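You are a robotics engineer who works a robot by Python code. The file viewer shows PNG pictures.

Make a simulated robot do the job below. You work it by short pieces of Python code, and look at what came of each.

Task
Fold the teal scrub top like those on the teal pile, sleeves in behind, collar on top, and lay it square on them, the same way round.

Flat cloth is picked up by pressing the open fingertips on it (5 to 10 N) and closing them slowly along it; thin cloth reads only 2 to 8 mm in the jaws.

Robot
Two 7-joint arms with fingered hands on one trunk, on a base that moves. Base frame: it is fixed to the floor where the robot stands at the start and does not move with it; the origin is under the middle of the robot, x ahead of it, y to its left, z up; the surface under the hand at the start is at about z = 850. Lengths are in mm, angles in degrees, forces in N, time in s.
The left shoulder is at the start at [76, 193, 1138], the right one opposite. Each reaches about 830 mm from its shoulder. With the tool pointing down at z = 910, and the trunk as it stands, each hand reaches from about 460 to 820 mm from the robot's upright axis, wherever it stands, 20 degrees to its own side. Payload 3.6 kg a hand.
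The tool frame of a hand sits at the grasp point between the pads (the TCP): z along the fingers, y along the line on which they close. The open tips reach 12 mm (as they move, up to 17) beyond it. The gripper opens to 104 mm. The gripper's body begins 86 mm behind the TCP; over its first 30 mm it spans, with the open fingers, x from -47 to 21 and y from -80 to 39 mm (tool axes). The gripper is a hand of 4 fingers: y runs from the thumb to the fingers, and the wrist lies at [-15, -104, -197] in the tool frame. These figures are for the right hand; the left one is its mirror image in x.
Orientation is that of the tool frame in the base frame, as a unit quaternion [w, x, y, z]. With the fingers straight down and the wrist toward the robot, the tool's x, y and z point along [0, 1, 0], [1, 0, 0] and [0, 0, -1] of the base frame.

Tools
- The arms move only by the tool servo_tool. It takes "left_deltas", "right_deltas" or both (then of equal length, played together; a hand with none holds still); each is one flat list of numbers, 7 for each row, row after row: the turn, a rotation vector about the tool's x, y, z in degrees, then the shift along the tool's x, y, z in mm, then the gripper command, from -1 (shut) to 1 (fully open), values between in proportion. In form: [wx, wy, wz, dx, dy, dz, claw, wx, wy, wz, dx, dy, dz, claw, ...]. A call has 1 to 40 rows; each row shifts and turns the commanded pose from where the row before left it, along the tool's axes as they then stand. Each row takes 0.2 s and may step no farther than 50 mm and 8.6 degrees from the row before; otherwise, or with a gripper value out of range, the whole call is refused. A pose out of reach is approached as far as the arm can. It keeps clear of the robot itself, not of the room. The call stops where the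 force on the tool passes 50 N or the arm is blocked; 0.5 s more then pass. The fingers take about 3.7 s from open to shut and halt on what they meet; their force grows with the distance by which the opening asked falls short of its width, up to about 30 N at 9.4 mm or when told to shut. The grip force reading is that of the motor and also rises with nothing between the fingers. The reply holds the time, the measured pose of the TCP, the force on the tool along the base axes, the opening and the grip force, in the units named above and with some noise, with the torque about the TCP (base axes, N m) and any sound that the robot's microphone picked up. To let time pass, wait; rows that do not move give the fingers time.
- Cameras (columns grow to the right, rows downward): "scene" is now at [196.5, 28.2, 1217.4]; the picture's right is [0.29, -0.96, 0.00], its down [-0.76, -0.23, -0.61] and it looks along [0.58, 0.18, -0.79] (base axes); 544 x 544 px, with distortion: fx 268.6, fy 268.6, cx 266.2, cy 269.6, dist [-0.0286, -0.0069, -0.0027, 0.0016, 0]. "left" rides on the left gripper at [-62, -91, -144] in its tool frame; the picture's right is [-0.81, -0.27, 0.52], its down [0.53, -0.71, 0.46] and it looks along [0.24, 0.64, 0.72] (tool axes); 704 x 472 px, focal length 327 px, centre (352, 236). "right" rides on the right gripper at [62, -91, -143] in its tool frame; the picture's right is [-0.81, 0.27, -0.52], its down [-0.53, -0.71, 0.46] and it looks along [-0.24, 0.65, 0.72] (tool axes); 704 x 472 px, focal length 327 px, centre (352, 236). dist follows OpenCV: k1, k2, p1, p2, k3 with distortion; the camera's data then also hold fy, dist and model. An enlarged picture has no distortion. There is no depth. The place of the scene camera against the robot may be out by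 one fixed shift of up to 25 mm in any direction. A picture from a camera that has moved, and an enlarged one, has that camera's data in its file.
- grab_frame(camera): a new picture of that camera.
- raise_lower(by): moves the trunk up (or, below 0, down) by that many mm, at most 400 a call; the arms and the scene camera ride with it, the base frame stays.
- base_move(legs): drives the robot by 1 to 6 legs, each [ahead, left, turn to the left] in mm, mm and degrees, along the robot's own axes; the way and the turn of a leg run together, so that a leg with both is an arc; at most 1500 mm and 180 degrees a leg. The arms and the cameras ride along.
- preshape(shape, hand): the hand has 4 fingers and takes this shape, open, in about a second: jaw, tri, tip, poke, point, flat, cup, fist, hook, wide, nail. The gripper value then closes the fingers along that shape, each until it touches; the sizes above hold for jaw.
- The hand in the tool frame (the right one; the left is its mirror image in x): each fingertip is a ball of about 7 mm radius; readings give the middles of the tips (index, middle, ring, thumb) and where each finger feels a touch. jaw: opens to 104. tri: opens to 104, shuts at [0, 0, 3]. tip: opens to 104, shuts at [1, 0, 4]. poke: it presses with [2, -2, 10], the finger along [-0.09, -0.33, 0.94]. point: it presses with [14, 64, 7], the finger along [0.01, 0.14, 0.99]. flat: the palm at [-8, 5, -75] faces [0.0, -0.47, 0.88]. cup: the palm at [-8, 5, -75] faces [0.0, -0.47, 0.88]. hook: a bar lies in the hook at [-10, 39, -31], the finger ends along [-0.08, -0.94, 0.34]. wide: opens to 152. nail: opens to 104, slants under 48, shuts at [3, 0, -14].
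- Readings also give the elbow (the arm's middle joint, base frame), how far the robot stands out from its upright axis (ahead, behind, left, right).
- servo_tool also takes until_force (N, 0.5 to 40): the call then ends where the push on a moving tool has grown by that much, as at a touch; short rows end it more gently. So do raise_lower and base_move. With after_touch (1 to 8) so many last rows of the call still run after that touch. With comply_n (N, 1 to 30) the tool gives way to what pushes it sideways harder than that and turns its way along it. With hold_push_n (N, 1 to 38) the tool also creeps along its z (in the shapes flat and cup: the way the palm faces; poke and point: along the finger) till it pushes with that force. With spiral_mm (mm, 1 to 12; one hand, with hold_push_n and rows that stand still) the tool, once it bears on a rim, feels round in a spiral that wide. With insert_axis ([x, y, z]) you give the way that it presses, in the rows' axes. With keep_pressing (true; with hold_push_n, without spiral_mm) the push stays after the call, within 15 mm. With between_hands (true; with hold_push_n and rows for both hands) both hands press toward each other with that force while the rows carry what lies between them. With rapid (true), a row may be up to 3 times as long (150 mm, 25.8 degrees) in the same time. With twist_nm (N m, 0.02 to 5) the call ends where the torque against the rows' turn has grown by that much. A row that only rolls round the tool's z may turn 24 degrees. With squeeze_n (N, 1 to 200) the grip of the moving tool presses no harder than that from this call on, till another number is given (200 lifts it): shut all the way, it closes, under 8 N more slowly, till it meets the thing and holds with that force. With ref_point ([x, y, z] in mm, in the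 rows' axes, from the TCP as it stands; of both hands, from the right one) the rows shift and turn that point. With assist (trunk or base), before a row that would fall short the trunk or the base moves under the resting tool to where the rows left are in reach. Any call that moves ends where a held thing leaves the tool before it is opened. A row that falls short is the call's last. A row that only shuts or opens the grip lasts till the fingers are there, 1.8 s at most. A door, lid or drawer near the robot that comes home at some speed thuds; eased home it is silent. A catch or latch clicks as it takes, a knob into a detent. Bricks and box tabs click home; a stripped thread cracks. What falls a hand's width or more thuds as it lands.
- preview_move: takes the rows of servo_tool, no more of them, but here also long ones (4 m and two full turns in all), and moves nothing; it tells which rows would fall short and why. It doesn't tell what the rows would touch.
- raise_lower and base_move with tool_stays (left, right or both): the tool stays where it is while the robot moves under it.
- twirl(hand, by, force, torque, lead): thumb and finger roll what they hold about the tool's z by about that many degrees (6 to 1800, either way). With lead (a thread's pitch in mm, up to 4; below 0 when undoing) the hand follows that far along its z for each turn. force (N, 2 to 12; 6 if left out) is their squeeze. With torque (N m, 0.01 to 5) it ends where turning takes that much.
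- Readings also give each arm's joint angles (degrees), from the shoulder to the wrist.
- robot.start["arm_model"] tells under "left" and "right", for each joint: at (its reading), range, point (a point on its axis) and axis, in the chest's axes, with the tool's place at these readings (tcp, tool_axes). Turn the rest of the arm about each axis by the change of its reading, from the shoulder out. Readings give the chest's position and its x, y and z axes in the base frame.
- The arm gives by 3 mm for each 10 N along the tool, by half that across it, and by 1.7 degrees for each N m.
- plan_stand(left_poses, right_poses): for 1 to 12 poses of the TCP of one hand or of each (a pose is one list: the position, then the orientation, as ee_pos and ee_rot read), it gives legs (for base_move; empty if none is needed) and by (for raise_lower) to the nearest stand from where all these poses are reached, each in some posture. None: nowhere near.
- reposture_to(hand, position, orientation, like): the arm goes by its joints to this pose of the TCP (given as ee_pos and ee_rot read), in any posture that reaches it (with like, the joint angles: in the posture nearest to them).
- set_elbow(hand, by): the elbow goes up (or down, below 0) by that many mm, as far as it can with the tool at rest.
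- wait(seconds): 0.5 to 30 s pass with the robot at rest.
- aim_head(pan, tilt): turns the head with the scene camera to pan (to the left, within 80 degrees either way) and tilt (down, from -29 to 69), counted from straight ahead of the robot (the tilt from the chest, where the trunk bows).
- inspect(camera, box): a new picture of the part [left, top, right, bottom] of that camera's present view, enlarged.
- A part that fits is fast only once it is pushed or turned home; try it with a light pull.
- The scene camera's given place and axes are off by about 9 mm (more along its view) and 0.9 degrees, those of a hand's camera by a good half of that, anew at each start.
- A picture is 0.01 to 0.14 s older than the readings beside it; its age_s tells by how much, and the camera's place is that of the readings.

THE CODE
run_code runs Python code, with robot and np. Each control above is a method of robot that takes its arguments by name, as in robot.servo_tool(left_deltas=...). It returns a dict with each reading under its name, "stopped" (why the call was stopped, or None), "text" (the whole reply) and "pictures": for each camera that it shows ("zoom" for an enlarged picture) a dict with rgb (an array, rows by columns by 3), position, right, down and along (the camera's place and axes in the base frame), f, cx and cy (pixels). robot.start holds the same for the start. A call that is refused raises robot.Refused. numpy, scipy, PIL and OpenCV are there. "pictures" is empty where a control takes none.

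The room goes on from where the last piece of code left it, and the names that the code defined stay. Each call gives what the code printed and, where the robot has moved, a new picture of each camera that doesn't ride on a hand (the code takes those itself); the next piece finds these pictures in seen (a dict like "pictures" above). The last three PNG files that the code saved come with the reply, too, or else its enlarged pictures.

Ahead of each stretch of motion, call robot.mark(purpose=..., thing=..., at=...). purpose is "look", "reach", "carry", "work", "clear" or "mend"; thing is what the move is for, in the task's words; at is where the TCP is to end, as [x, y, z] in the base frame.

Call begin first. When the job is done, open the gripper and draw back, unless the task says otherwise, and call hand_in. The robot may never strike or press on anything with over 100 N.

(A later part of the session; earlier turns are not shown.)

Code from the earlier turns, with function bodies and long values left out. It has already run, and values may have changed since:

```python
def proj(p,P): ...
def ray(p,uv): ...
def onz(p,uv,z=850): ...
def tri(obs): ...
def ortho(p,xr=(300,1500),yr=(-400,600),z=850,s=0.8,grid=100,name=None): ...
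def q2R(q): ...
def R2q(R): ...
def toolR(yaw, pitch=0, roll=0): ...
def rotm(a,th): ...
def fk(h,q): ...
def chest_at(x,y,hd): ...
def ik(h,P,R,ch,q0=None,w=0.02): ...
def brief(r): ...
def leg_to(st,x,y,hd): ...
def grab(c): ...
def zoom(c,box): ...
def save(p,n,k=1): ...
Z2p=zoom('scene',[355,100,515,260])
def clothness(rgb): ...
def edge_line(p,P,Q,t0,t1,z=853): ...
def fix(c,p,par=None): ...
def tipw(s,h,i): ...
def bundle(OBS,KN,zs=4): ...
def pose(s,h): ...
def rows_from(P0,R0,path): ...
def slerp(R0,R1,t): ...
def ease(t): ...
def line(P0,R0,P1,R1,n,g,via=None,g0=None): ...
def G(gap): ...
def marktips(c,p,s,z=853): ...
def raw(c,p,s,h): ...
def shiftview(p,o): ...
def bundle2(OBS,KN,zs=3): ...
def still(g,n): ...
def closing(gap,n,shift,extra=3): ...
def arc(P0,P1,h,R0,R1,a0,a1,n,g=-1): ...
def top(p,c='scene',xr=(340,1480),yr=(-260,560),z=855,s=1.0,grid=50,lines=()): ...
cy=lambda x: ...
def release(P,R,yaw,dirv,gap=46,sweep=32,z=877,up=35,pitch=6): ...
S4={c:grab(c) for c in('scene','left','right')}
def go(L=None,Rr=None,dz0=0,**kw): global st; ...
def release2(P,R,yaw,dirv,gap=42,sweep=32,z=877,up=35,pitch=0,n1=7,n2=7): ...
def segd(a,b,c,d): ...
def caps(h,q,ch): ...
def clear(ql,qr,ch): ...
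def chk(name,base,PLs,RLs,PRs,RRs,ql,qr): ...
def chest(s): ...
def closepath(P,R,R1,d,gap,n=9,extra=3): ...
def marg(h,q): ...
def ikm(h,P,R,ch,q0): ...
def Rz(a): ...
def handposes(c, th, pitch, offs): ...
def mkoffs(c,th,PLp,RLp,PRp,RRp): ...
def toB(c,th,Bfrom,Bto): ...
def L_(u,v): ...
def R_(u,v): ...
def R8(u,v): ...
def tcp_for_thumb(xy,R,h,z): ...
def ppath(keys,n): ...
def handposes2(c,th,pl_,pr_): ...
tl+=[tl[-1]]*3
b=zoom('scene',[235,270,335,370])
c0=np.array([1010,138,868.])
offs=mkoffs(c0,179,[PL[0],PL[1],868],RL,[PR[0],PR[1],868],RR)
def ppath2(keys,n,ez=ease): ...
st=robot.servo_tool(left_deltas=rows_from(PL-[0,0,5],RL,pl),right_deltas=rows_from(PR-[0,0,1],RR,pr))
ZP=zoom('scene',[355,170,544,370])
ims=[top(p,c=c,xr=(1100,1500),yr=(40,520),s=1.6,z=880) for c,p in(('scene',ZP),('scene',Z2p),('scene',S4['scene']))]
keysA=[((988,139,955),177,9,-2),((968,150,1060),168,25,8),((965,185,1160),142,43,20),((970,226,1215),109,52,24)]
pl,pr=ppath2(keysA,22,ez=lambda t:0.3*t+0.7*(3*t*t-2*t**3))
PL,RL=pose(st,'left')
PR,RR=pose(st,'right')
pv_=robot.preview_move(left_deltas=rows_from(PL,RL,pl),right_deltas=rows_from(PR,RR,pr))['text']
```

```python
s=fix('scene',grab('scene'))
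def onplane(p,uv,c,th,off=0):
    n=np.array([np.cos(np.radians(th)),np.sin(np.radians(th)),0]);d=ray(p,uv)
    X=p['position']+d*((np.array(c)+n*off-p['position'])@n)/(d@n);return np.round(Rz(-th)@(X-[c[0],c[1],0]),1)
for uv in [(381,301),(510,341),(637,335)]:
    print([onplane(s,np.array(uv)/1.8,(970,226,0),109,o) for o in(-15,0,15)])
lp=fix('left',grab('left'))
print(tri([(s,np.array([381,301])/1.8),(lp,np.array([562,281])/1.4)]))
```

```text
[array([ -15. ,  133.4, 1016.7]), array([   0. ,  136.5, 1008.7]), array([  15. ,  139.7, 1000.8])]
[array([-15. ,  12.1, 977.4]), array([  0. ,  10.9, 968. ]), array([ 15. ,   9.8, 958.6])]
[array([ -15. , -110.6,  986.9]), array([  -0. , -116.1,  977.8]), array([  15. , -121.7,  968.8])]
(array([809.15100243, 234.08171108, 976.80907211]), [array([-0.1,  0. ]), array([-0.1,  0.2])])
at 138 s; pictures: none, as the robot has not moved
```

```python
st=robot.base_move(legs=[leg_to(st,1262,-318,90)]);brief(st)
S11={c:grab(c) for c in('scene','left','right')};ST11=st
save(np.hstack([S11['left']['rgb'],S11['right']['rgb']]),'h.png',1.4)
Z11=zoom('scene',[130,0,430,380]);save(Z11,'z1.png',2)
```

```text
stopped : None
t : 139.7
left_ee_pos : [1181.8, 328.3, 1215.4]
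left_ee_rot : [-0.522, 0.853, -0.008, 0.003]
left_force : [1.1, 1.0, -1.4]
left_finger_gap : 2.0
left_grasp_force : 29.6
left_fingertips : [[-5.8, 11.1, 5.2], [11.4, 8.4, 2.8], [28.1, 4.0, 0.1], [-6.0, -5.3, 2.3]]
left_joint angles : [152.9, 18.3, -94.8, 67.6, 97.1, -89.7, -132.0]
right_ee_pos : [1402.4, 314.7, 1215.0]
right_ee_rot : [0.011, -0.017, 0.957, 0.29]
right_force : [-0.8, -0.5, 0.3]
right_finger_gap : 3.2
right_grasp_force : 30.0
right_fingertips : [[6.9, 10.3, 5.0], [-8.8, 10.9, 4.7], [-27.3, 2.3, 0.1], [-2.4, -4.1, -0.5]]
right_joint angles : [118.7, 38.5, -52.6, 105.9, 37.6, -85.4, 48.2]
robot x, y, heading : [1258.9, -322.3, 90.3]
chest position : [1260.7, -263.6, 1150.1]
trunk travel left (down, up) : [-373.0, 163.0]
at 141 s; pictures: scene, h.png, z1.png
```

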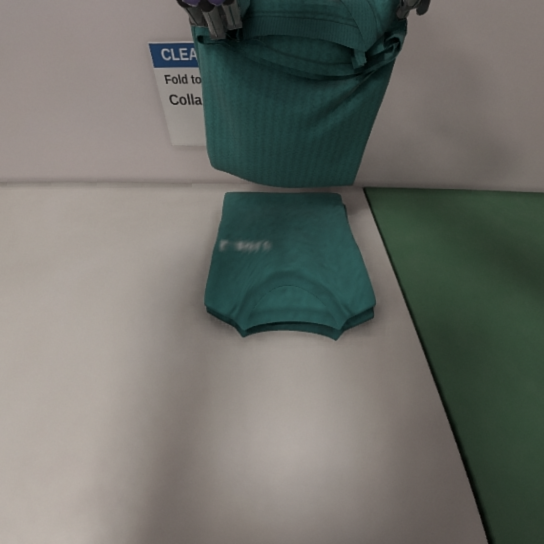

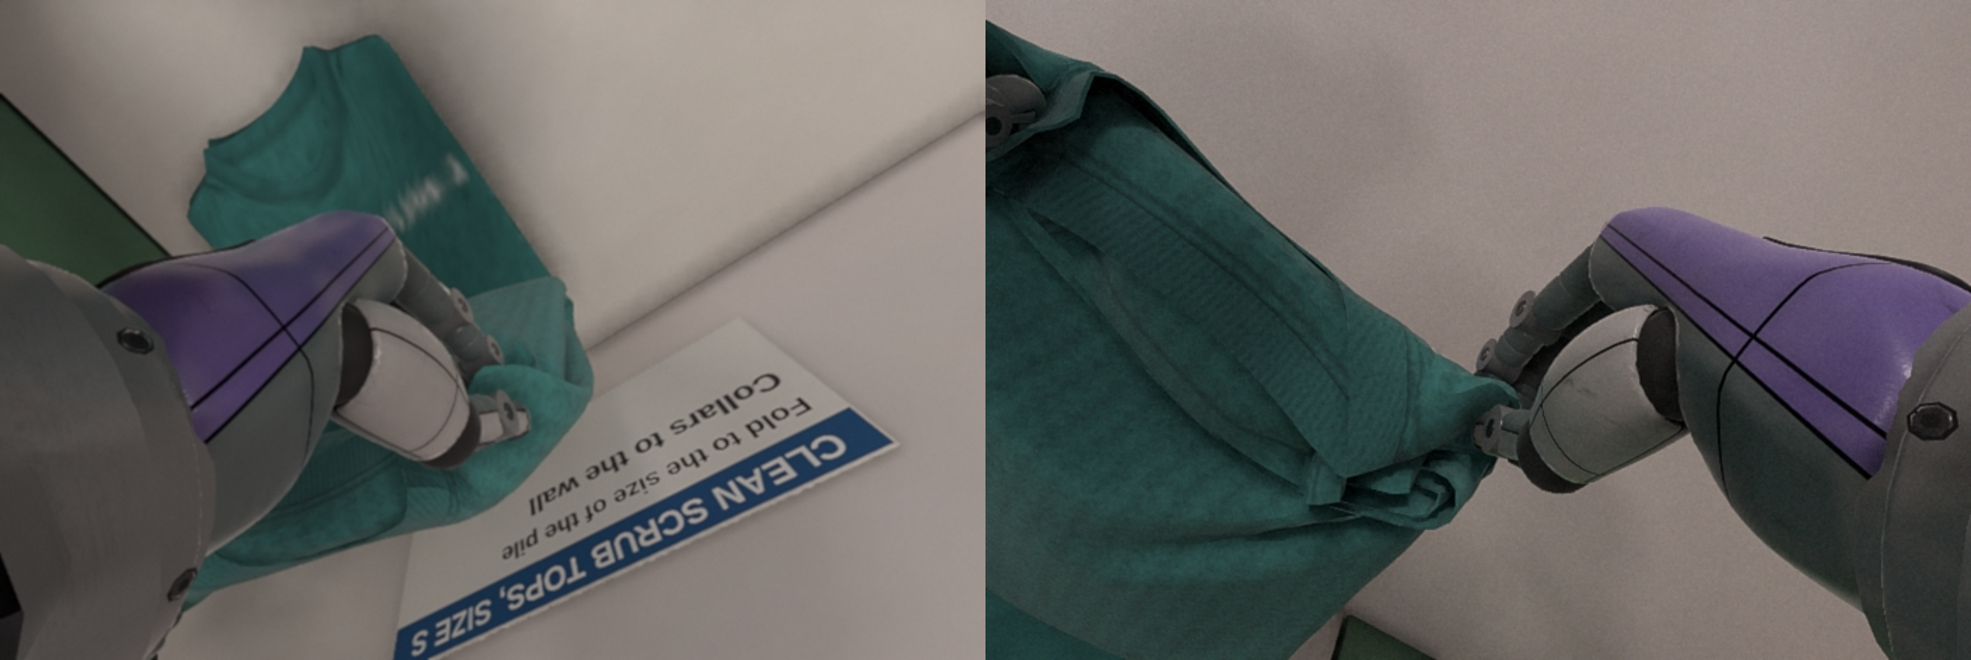

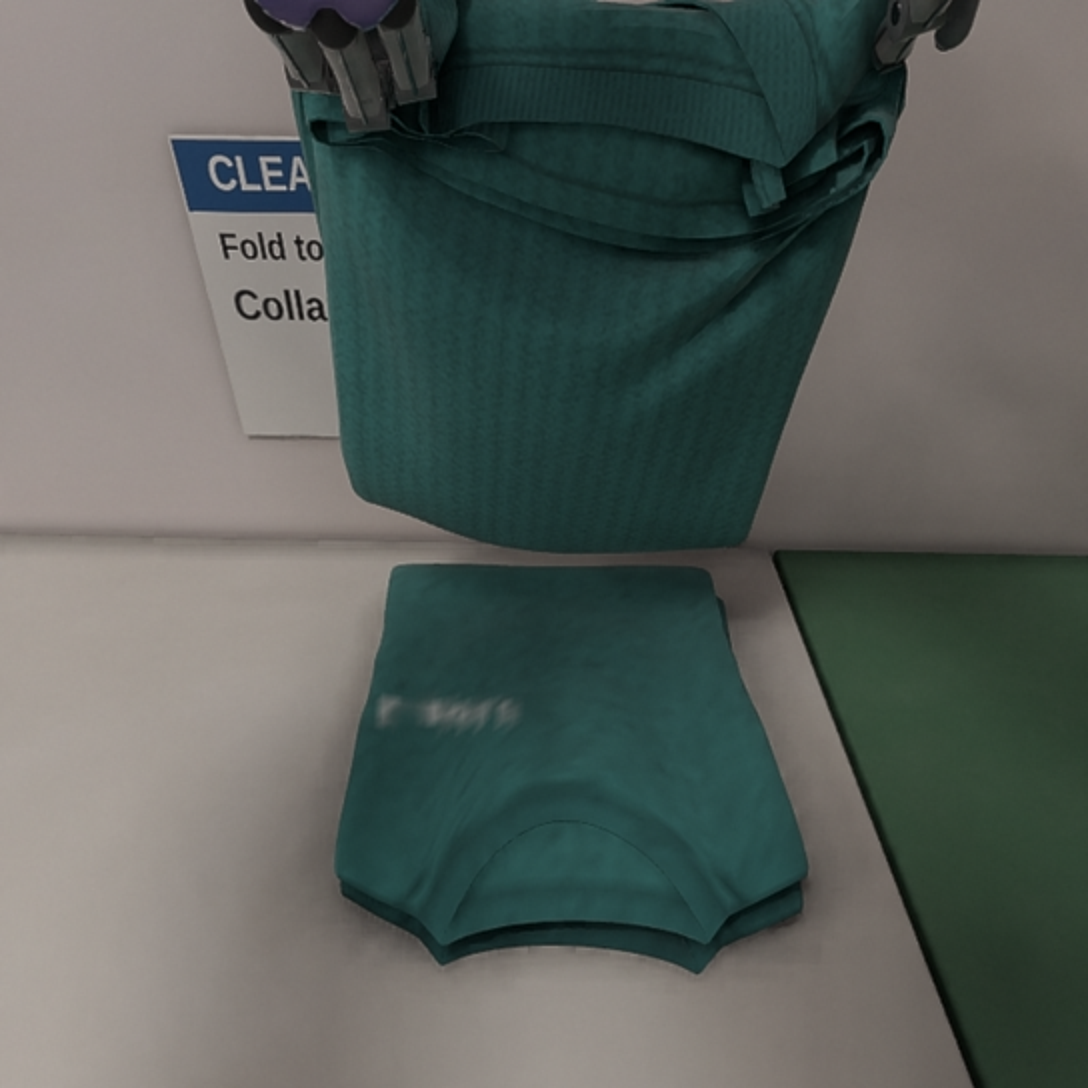

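```python
s=fix('scene',Z11);lp=fix('left',S11['left'])
def S_(u,v): return (s,np.array([u,v])/2)
for nm,obs in [('bottom left',[S_(358,497),L_(562,280)]),('pile tip W',[S_(447,943),L_(304,46)]),('pile tip E',[S_(707,943),L_(204,151)]),('pile sh W',[S_(337,875),L_(378,36)]),('pile sh E',[S_(807,875),L_(188,213)])]:
    X,res=tri(obs);print(nm,np.round(X,1),res)
for nm,uv in [('rear W',(392,568)),('rear E',(710,570)),('sh W',(337,875)),('sh E',(807,875))]: print(nm,np.round(onz(s,np.array(uv)/2,882),1))
for uv in [(358,497),(570,552),(747,543)]:
    d=ray(s,np.array(uv)/2);print([np.round(s['position']+d*(y-s['position'][1])/d[1]) for y in(340,360,380)])
PL,RL=pose(st,'left');PR,RR=pose(st,'right')
v=PR-PL;v0=offs[1][0]-offs[0][0];th=np.degrees(np.arctan2(v[1],v[0])-np.arctan2(v0[1],v0[0]));cc=PL-Rz(th)@offs[0][0];print(th,cc,offs[0][0],offs[1][0])
save(top(Z11,xr=(1100,1500),yr=(40,520),s=1.6,z=882),'o1.png')
```

```text
bottom left [1143.8  384.9  975.5] [array([-1. ,  0.3]), array([-0.7,  0.9])]
pile tip W [1215.5   89.1  874.2] [array([-0.2,  0.1]), array([-0.1,  0.2])]
pile tip E [1361.8   91.   871.1] [array([ 1.1, -0.4]), array([ 0.7, -0.7])]
pile sh W [1153.4  126.2  886. ] [array([ 1. , -0.3]), array([ 0.4, -0.8])]
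pile sh E [1419.1  124.2  887. ] [array([-1.7,  0.6]), array([-1.,  1.])]
rear W [1155.2  441.6  882. ]
rear E [1429.   442.8  882. ]
sh W [1151.4  128.5  882. ]
sh E [1423.9  128.4  882. ]
[array([1154.,  340., 1000.]), array([1150.,  360.,  989.]), array([1146.,  380.,  979.])]
[array([1294.,  340.,  962.]), array([1296.,  360.,  949.]), array([1299.,  380.,  937.])]
[array([1414.,  340.,  970.]), array([1422.,  360.,  958.]), array([1430.,  380.,  946.])]
88.92018289591616 [1291.89306712  323.24662766 1215.4       ] [  2.97774376 110.16874803   0.        ] [  -6.53880017 -112.43124162    0.        ]
at 141 s; pictures: o1.png
```

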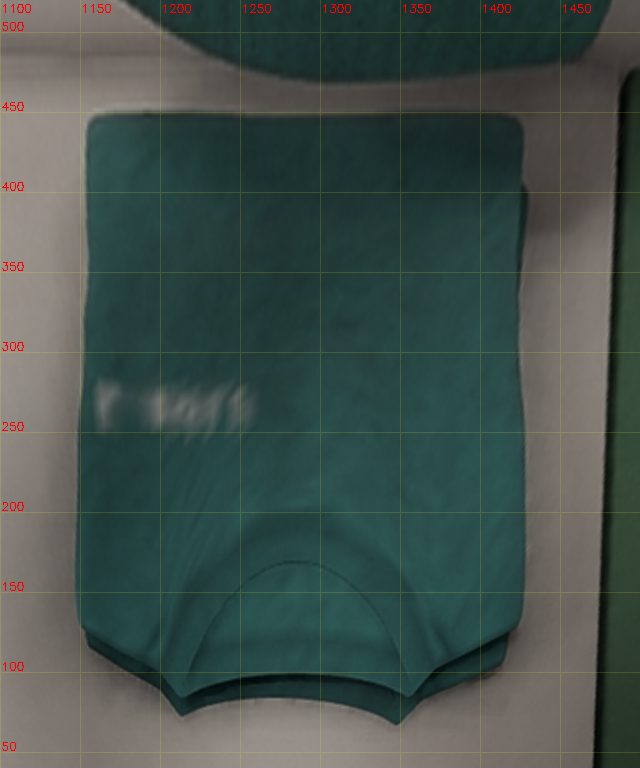

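```python
keysC=[(tuple(cc),th,52,24),((1297,400,1198),89.5,56,27),((1299,444,1160),89.7,58,28),((1299,440,1128),89.7,56,27),((1297,383,1078),89.7,49,22),((1294,302,1008),89.7,35,12),((1291,240,955),89.7,22,5),((1290,205,928),89.7,15,2)]
pl,pr=ppath2(keysC,32,ez=lambda t:0.6*t+0.4*(3*t*t-2*t**3))
pv_=robot.preview_move(left_deltas=rows_from(PL,RL,pl),right_deltas=rows_from(PR,RR,pr))['text'];print(pv_)
if pv_.startswith('every'):
    go(pl,pr);brief(st)
S12={c:grab(c) for c in('scene','left','right')}
save(np.hstack([S12['left']['rgb'],S12['right']['rgb']]),'h.png',1.4)
Z12=zoom('scene',[160,130,420,390]);save(Z12,'z1.png',2)
PILE=[((1150,128),(1154,447)),((1154,447),(1427,447)),((1427,447),(1425,128)),((1425,128),(1358,88)),((1358,88),(1214,88)),((1214,88),(1150,128))]
save(top(Z12,xr=(1100,1500),yr=(40,520),s=1.8,z=900,lines=PILE),'o1.png')
```

```text
every row is in reach
left fingertips at the last pose, as now bent (base frame): [[1174.0, 201.0, 918.0], [1191.0, 203.0, 921.0], [1208.0, 205.0, 926.0], [1174.0, 215.0, 929.0]]
right fingertips at the last pose, as now bent (base frame): [[1395.0, 209.0, 925.0], [1411.0, 210.0, 925.0], [1429.0, 201.0, 928.0], [1405.0, 194.0, 927.0]]
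stopped : None
t : 147.3
left_ee_pos : [1180.0, 208.9, 928.2]
left_ee_rot : [-0.226, 0.974, -0.004, -0.002]
left_force : [0.7, 1.0, -0.1]
left_finger_gap : 1.2
left_grasp_force : 30.7
left_fingertips : [[-6.4, 12.9, 5.1], [9.7, 8.0, 2.8], [28.1, 4.0, 0.1], [-5.4, -5.4, 1.7]]
left_joint angles : [129.5, 24.5, -101.6, 85.6, 108.2, -89.1, -121.5]
right_ee_pos : [1403.2, 197.9, 927.9]
right_ee_rot : [0.001, -0.023, 0.994, 0.103]
right_force : [-0.6, 1.1, 1.1]
right_finger_gap : 0.4
right_grasp_force : 30.1
right_fingertips : [[8.2, 10.6, 5.2], [-10.2, 7.9, 4.2], [-27.2, 1.3, 0.2], [-1.3, -4.0, 0.4]]
right_joint angles : [87.4, 51.6, -60.8, 130.3, 31.0, -84.8, 65.3]
robot x, y, heading : [1259.0, -322.3, 90.3]
chest position : [1261.3, -263.4, 1149.6]
trunk travel left (down, up) : [-373.0, 163.0]
* left joints allow a turn about the tool's z of : [90.0, -210.0]
* right joints allow a turn about the tool's z of : [100.0, -230.0]
at 148 s; pictures: scene, h.png, z1.png, o1.png
```

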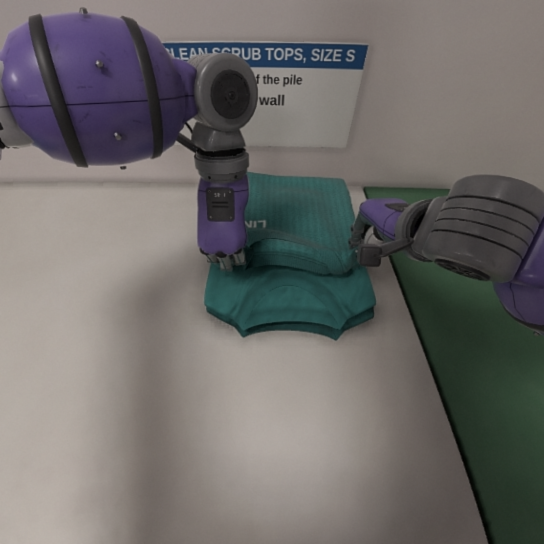

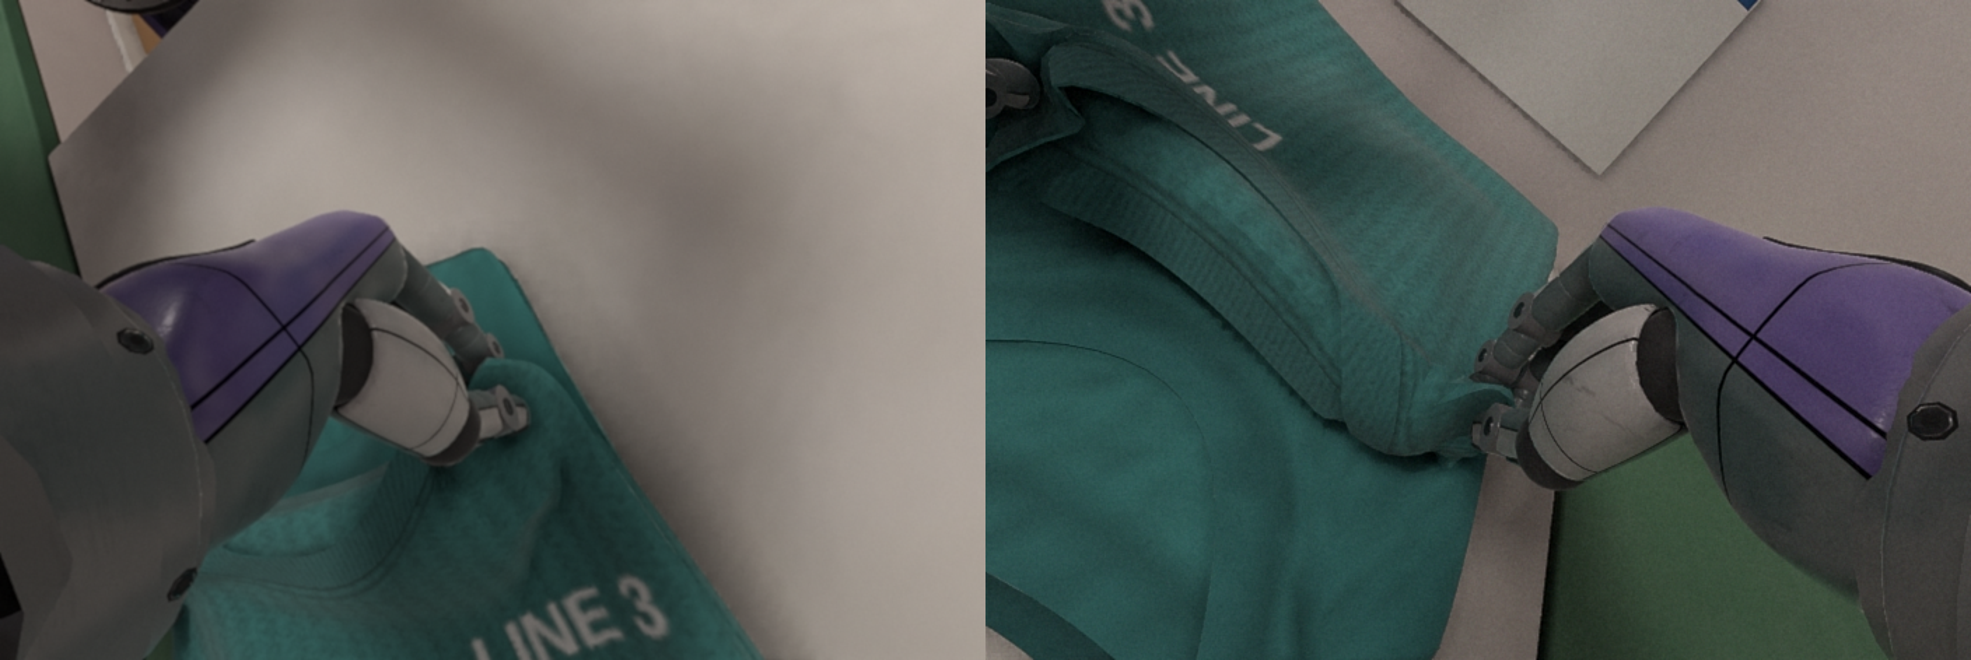

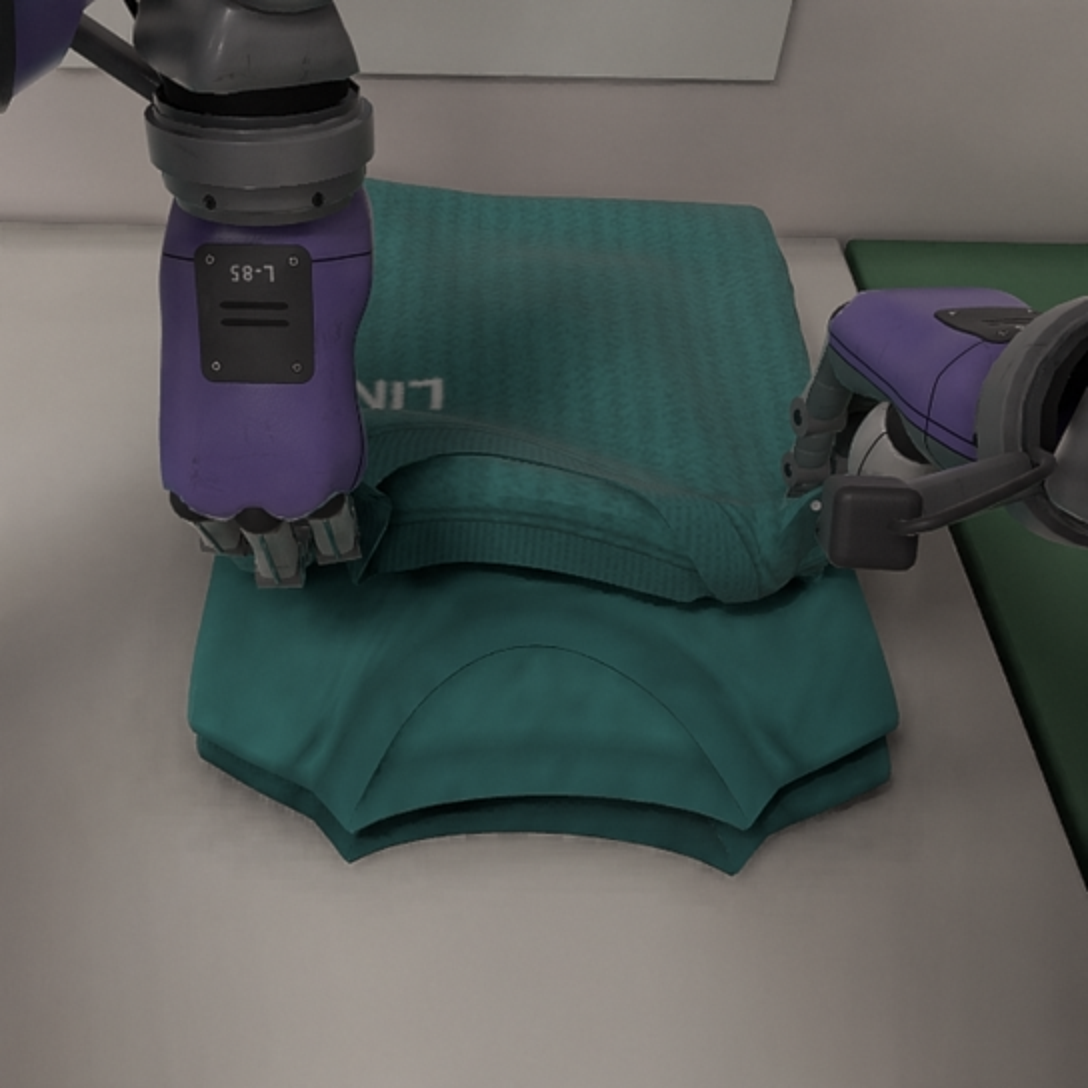

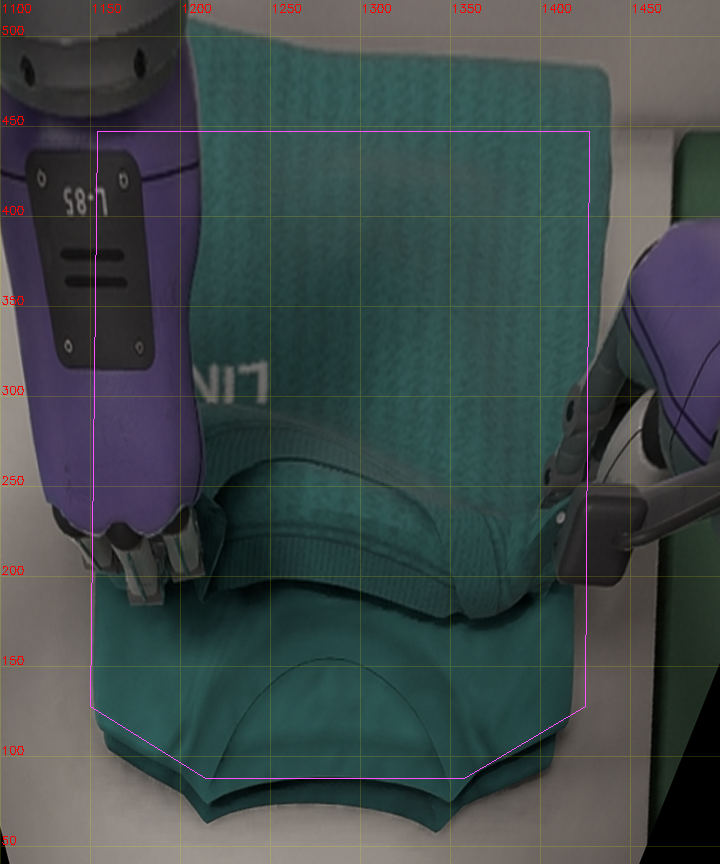

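```python
a=zoom('scene',[195,225,300,300]);b=zoom('scene',[290,225,395,300])
save(np.hstack([a['rgb'],b['rgb']]),'z1.png',1.7)
c=zoom('right',[0,0,220,200]);d=zoom('right',[170,190,400,380])
save(np.hstack([c['rgb'],d['rgb']]),'z2.png',1.3)
s=fix('scene',Z12);rp=fix('right',S12['right'])
for nm,obs in [('rear E',[(s,np.array([760,208])/2),R_(1555,228)]),('tip W',[(s,np.array([362,582])/2),R_(1082,128)]),('L of logo',[(s,np.array([440,380])/2),R_(1272,126)])]:
    X,res=tri(obs);print(nm,np.round(X,1),res)
```

```text
rear E [1427.4  455.9  912. ] [array([-2.1,  1. ]), array([2. , 0.3])]
tip W [1217.8  208.1  903.1] [array([  4.2, -21.9]), array([-33.7,  22.1])]
L of logo [1248.1  298.3  916.6] [array([ 0.5, -1.4]), array([-1.7,  1. ])]
at 148 s; pictures: z1.png, z2.png
```

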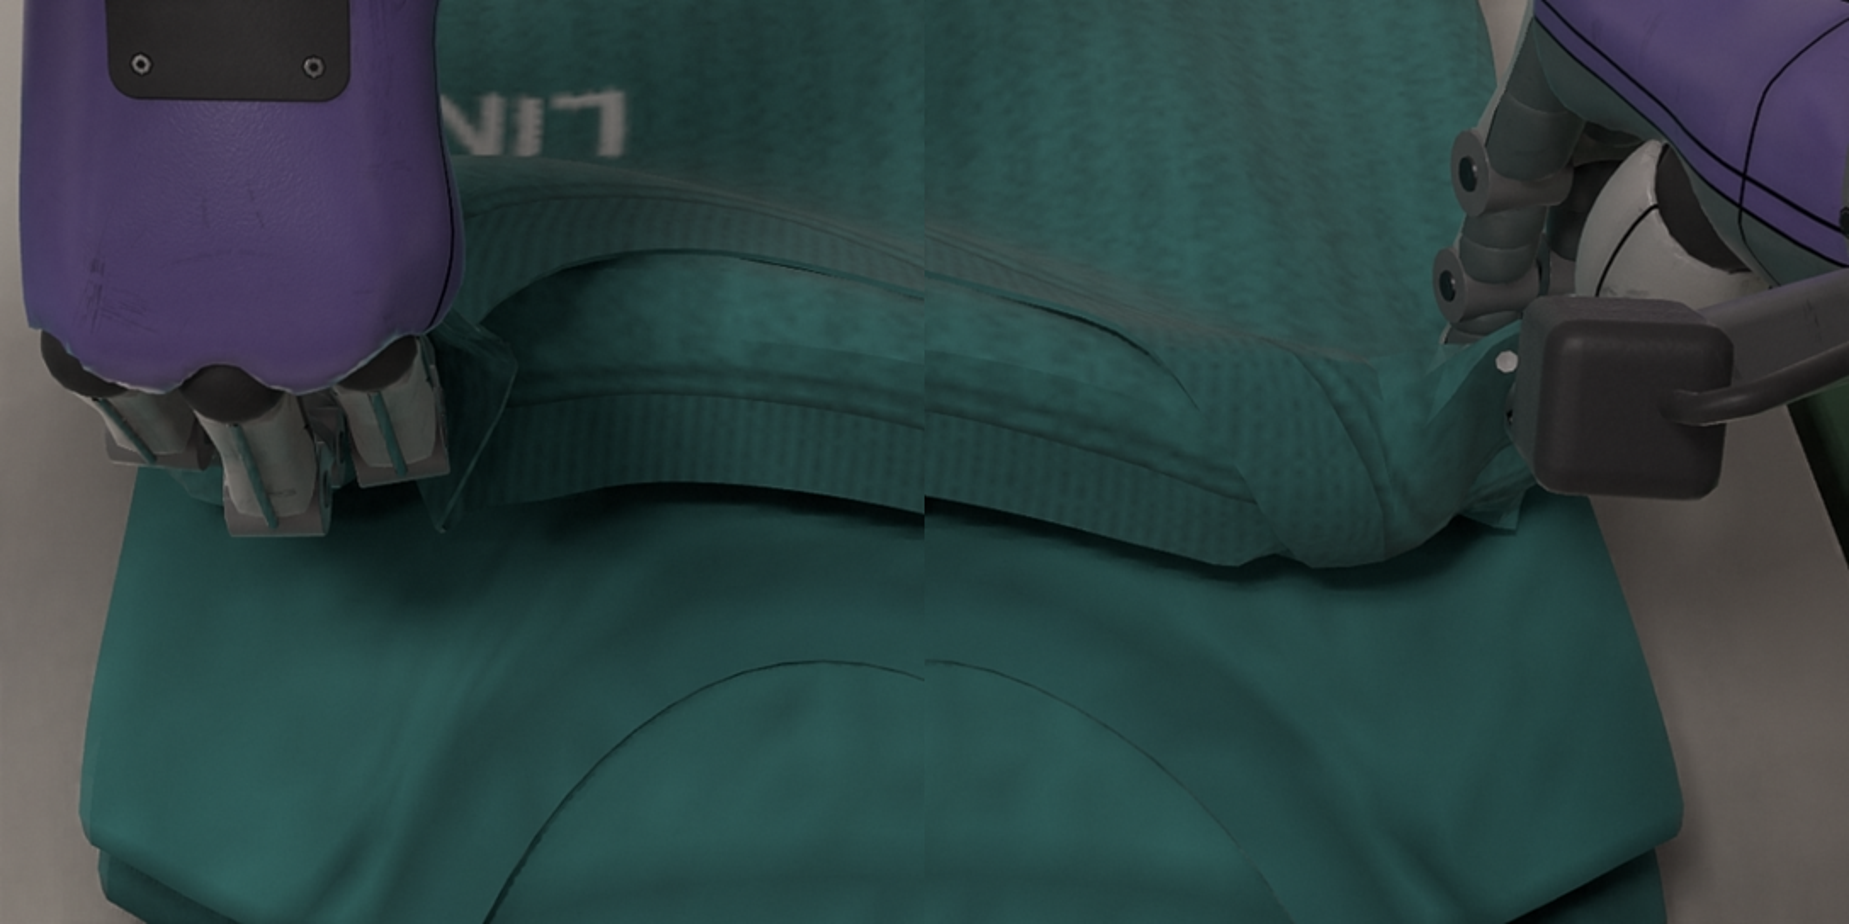

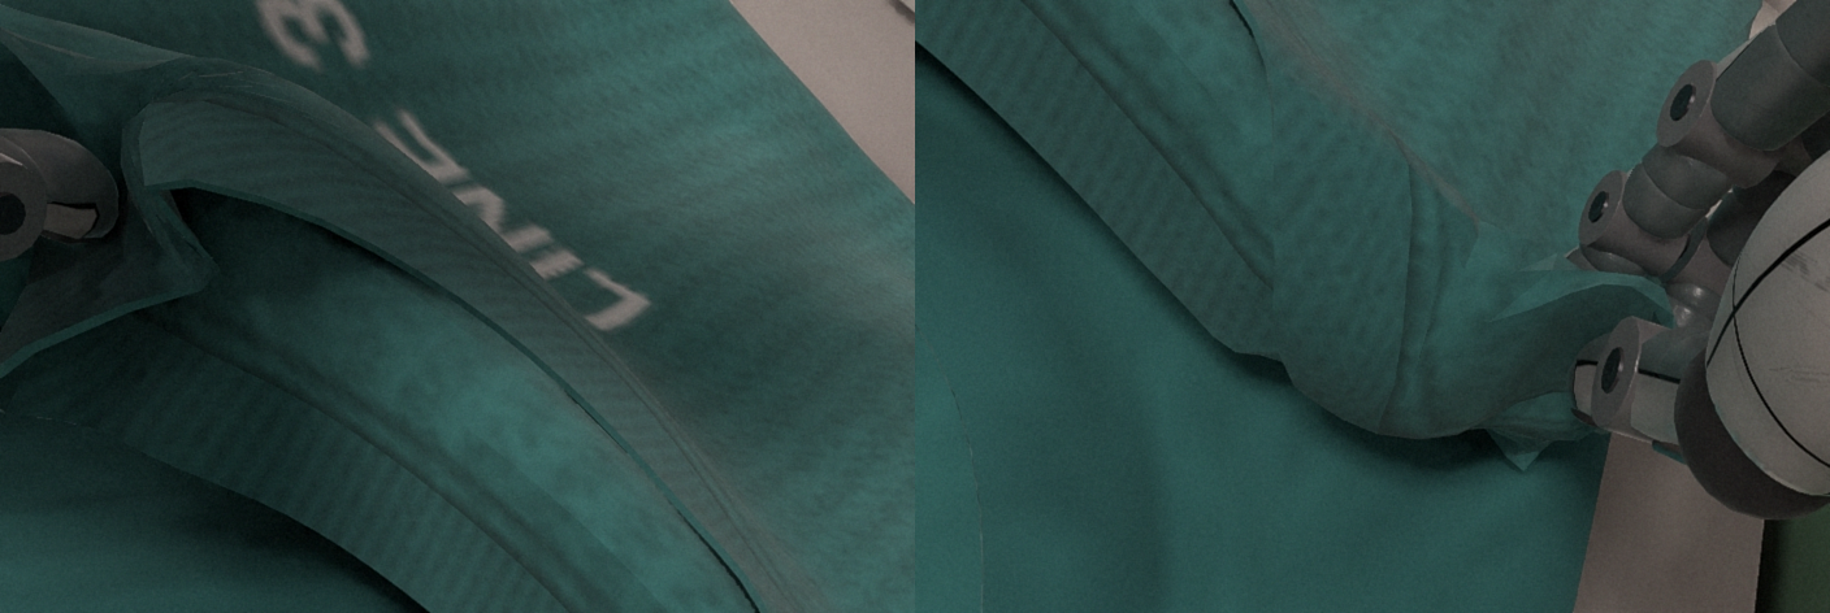

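```python
PL,RL=pose(st,'left');PR,RR=pose(st,'right')
keysD=[((1290,205,928),89.7,15,2),((1289,200,950),89.7,8,-12),((1288,186,960),89.7,-2,-28)]
pl,pr=ppath2(keysD,7)
pv_=robot.preview_move(left_deltas=rows_from(PL,RL,pl),right_deltas=rows_from(PR,RR,pr))['text'];print(pv_)
if pv_.startswith('every'):
    go(pl,pr);brief(st)
S13={c:grab(c) for c in('scene','left','right')}
save(np.hstack([S13['left']['rgb'],S13['right']['rgb']]),'h.png',1.4)
Z13=zoom('scene',[170,140,410,380]);save(Z13,'z1.png',2)
save(top(Z13,xr=(1100,1500),yr=(40,520),s=1.8,z=912,lines=PILE),'o1.png')
```

```text
every row is in reach
left fingertips at the last pose, as now bent (base frame): [[1171.0, 177.0, 953.0], [1188.0, 182.0, 955.0], [1206.0, 185.0, 959.0], [1172.0, 195.0, 958.0]]
right fingertips at the last pose, as now bent (base frame): [[1391.0, 187.0, 952.0], [1409.0, 186.0, 953.0], [1427.0, 181.0, 959.0], [1401.0, 175.0, 960.0]]
stopped : None
t : 149.6
left_ee_pos : [1178.1, 190.0, 960.5]
left_ee_rot : [-0.079, 0.997, -0.002, 0.0]
left_force : [0.6, 0.6, -0.5]
left_finger_gap : 1.2
left_grasp_force : 30.2
left_fingertips : [[-6.4, 12.9, 5.1], [9.7, 8.0, 2.8], [28.1, 4.0, 0.1], [-6.9, -4.5, 1.5]]
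left_joint angles : [128.4, 19.3, -98.0, 70.1, 120.8, -105.5, -127.7]
right_ee_pos : [1399.9, 179.0, 960.5]
right_ee_rot : [-0.007, -0.022, 0.988, -0.156]
right_force : [-0.6, 1.0, -0.4]
right_finger_gap : 0.0
right_grasp_force : 29.4
right_fingertips : [[7.9, 10.0, 5.6], [-10.2, 7.9, 4.2], [-27.2, 1.3, 0.2], [-1.3, -4.0, 0.4]]
right_joint angles : [99.2, 41.5, -55.2, 110.5, 65.3, -103.0, 55.1]
robot x, y, heading : [1259.0, -322.3, 90.3]
chest position : [1261.2, -263.5, 1149.6]
trunk travel left (down, up) : [-373.0, 163.0]
* left joints allow a turn about the tool's z of : [60.0, -270.0]
* right joints allow a turn about the tool's z of : [130.0, -130.0]
at 150 s; pictures: scene, h.png, z1.png, o1.png
```

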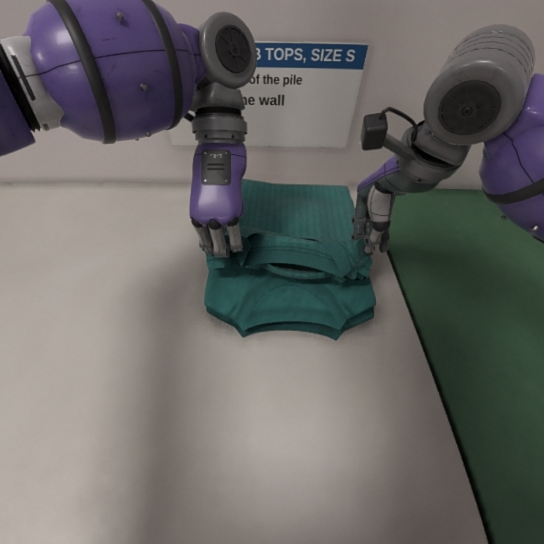

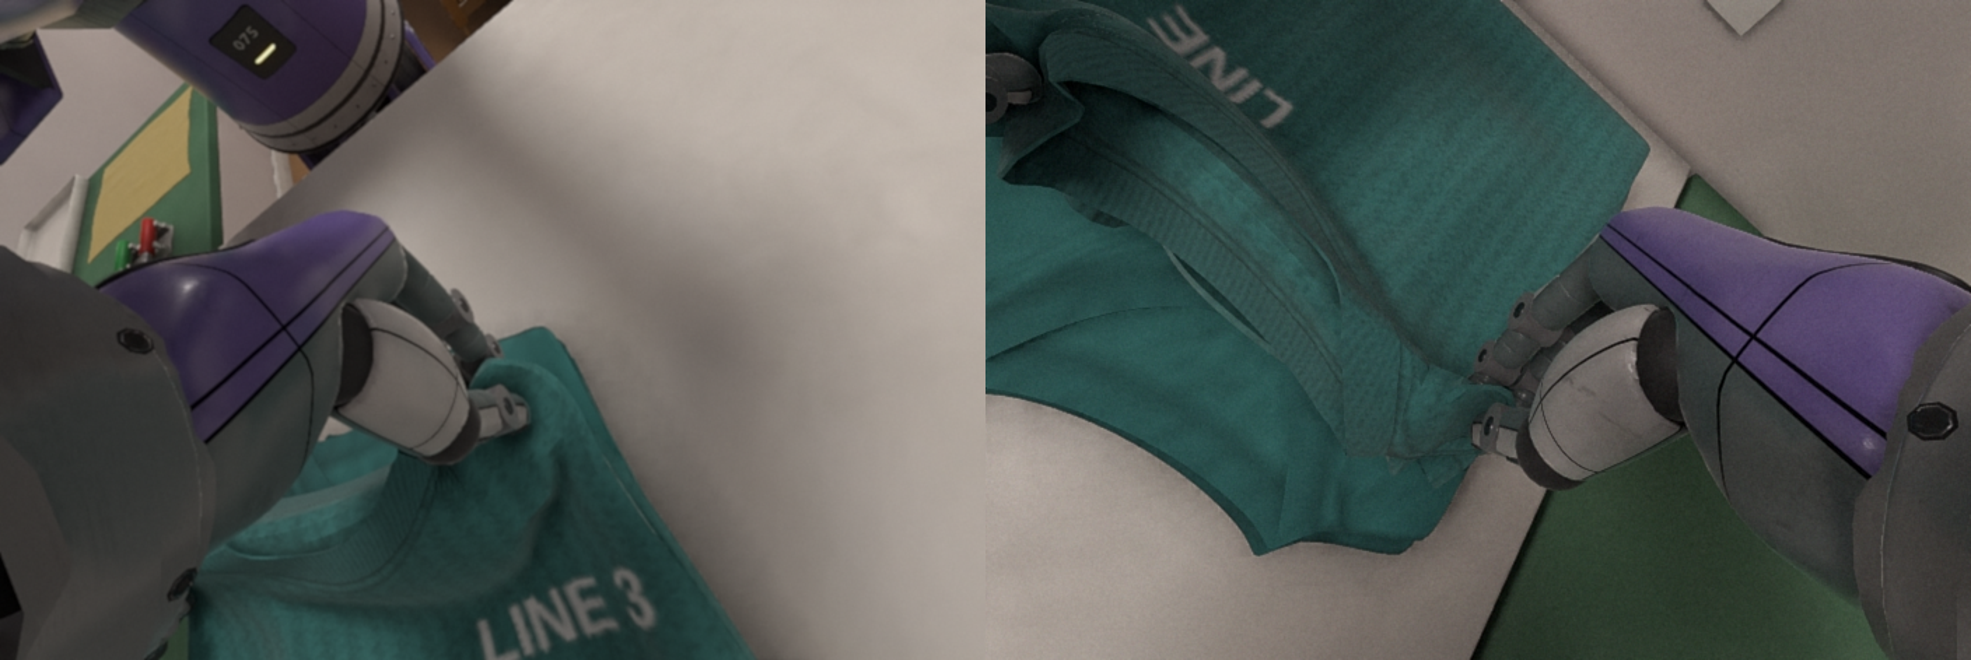

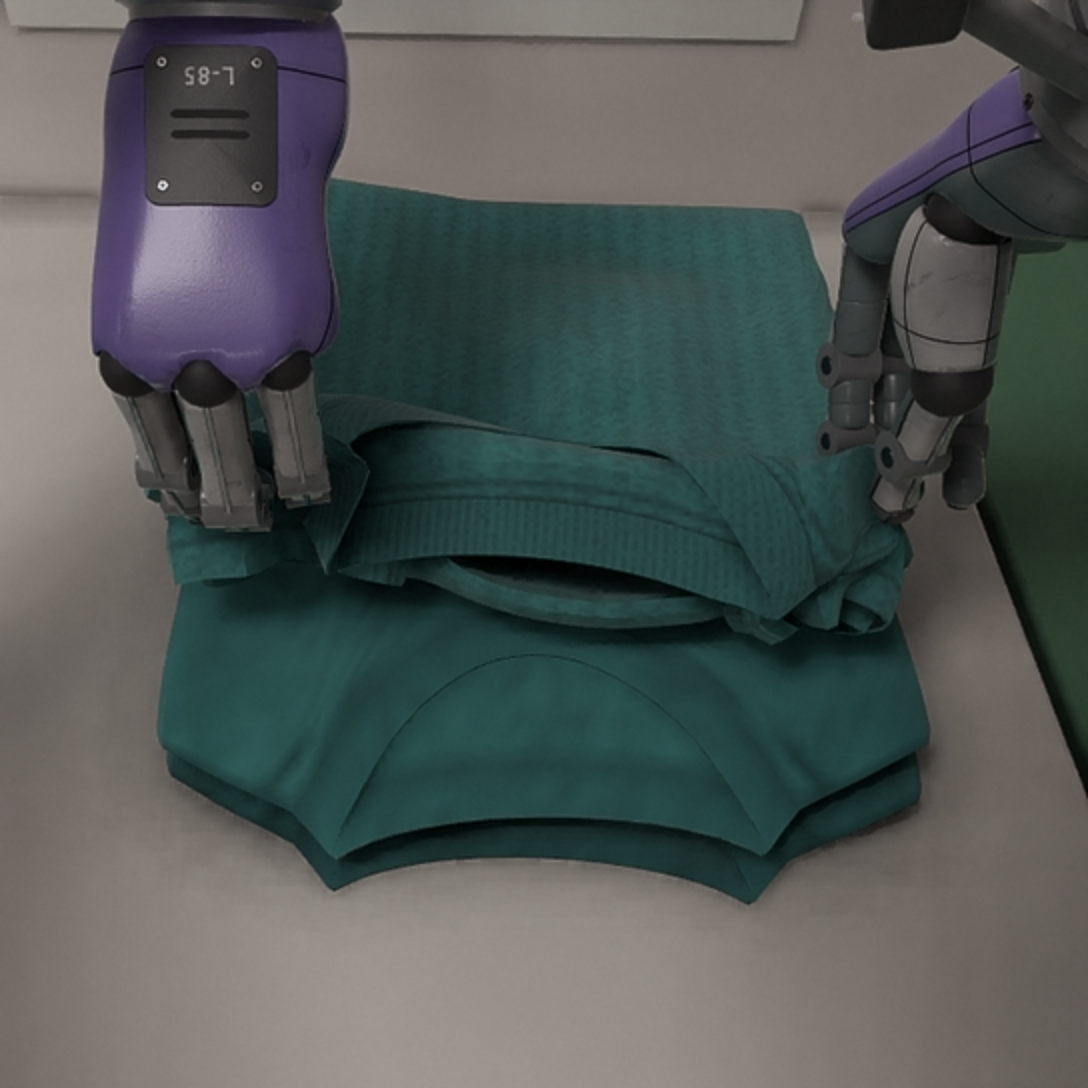

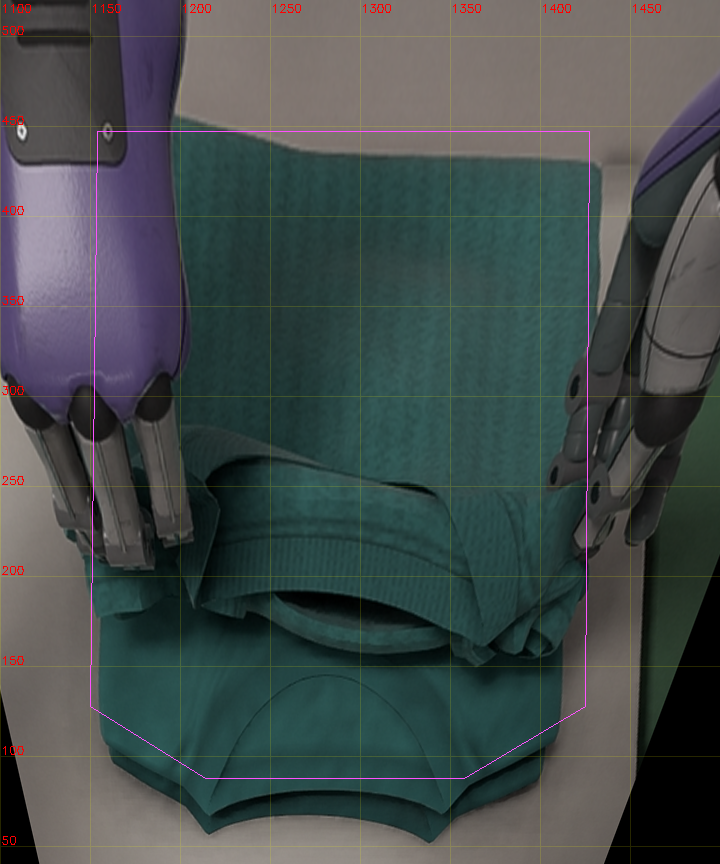

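```python
PL,RL=pose(st,'left');PR,RR=pose(st,'right')
RLe=Rz(89.7-179)@toolR(-1,-7);RRe=Rz(89.7-179)@toolR(182,-12)
def thru(P,R,pts,R1,g=-1): return [(np.array(p,float),slerp(R,R1,(i+1)/len(pts)),g) for i,p in enumerate(pts)]
tl=thru(PL,RL,[(1178,185,957),(1178,178,950),(1178,174,941),(1178,174,932),(1178,175,924),(1178,176,917),(1178,177,911)],RLe)
tr=thru(PR,RR,[(1400,177,957),(1400,173,950),(1400,171,941),(1400,171,932),(1400,172,925),(1400,173,919),(1400,174,914)],RRe)
pv_=robot.preview_move(left_deltas=rows_from(PL,RL,tl),right_deltas=rows_from(PR,RR,tr))['text'];print(pv_)
if pv_.startswith('every'):
    go(tl,tr);brief(st)
S14={c:grab(c) for c in('scene','left','right')}
save(np.hstack([S14['left']['rgb'],S14['right']['rgb']]),'h.png',1.4)
Z14=zoom('scene',[170,140,410,380]);save(Z14,'z1.png',2)
save(top(Z14,xr=(1100,1500),yr=(40,520),s=1.8,z=905,lines=PILE),'o1.png')
```

```text
every row is in reach
left fingertips at the last pose, as now bent (base frame): [[1171.0, 164.0, 903.0], [1188.0, 169.0, 906.0], [1206.0, 173.0, 909.0], [1171.0, 181.0, 908.0]]
right fingertips at the last pose, as now bent (base frame): [[1392.0, 182.0, 906.0], [1410.0, 181.0, 908.0], [1427.0, 176.0, 913.0], [1401.0, 170.0, 913.0]]
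stopped : None
t : 151.5
left_ee_pos : [1178.1, 176.0, 913.1]
left_ee_rot : [-0.063, 0.998, -0.001, 0.0]
left_force : [1.1, -0.6, 5.8]
left_finger_gap : 1.2
left_grasp_force : 30.2
left_fingertips : [[-6.4, 12.9, 5.1], [9.7, 8.0, 2.8], [28.1, 4.0, 0.1], [-6.9, -4.5, 1.5]]
left_joint angles : [123.9, 20.2, -99.9, 72.6, 119.3, -101.5, -127.5]
right_ee_pos : [1399.5, 173.4, 916.3]
right_ee_rot : [0.004, -0.024, 0.994, -0.103]
right_force : [-1.3, -0.3, 5.8]
right_finger_gap : 0.0
right_grasp_force : 29.8
right_fingertips : [[7.1, 9.2, 5.5], [-10.2, 7.9, 4.2], [-27.2, 1.3, 0.2], [-1.3, -4.0, 0.4]]
right_joint angles : [93.4, 45.0, -59.0, 117.7, 55.6, -95.9, 58.2]
robot x, y, heading : [1259.0, -322.3, 90.3]
chest position : [1261.1, -264.6, 1149.8]
trunk travel left (down, up) : [-373.0, 163.0]
* left joints allow a turn about the tool's z of : [60.0, -110.0]
* right joints allow a turn about the tool's z of : [140.0, -200.0]
at 152 s; pictures: scene, h.png, z1.png, o1.png
```

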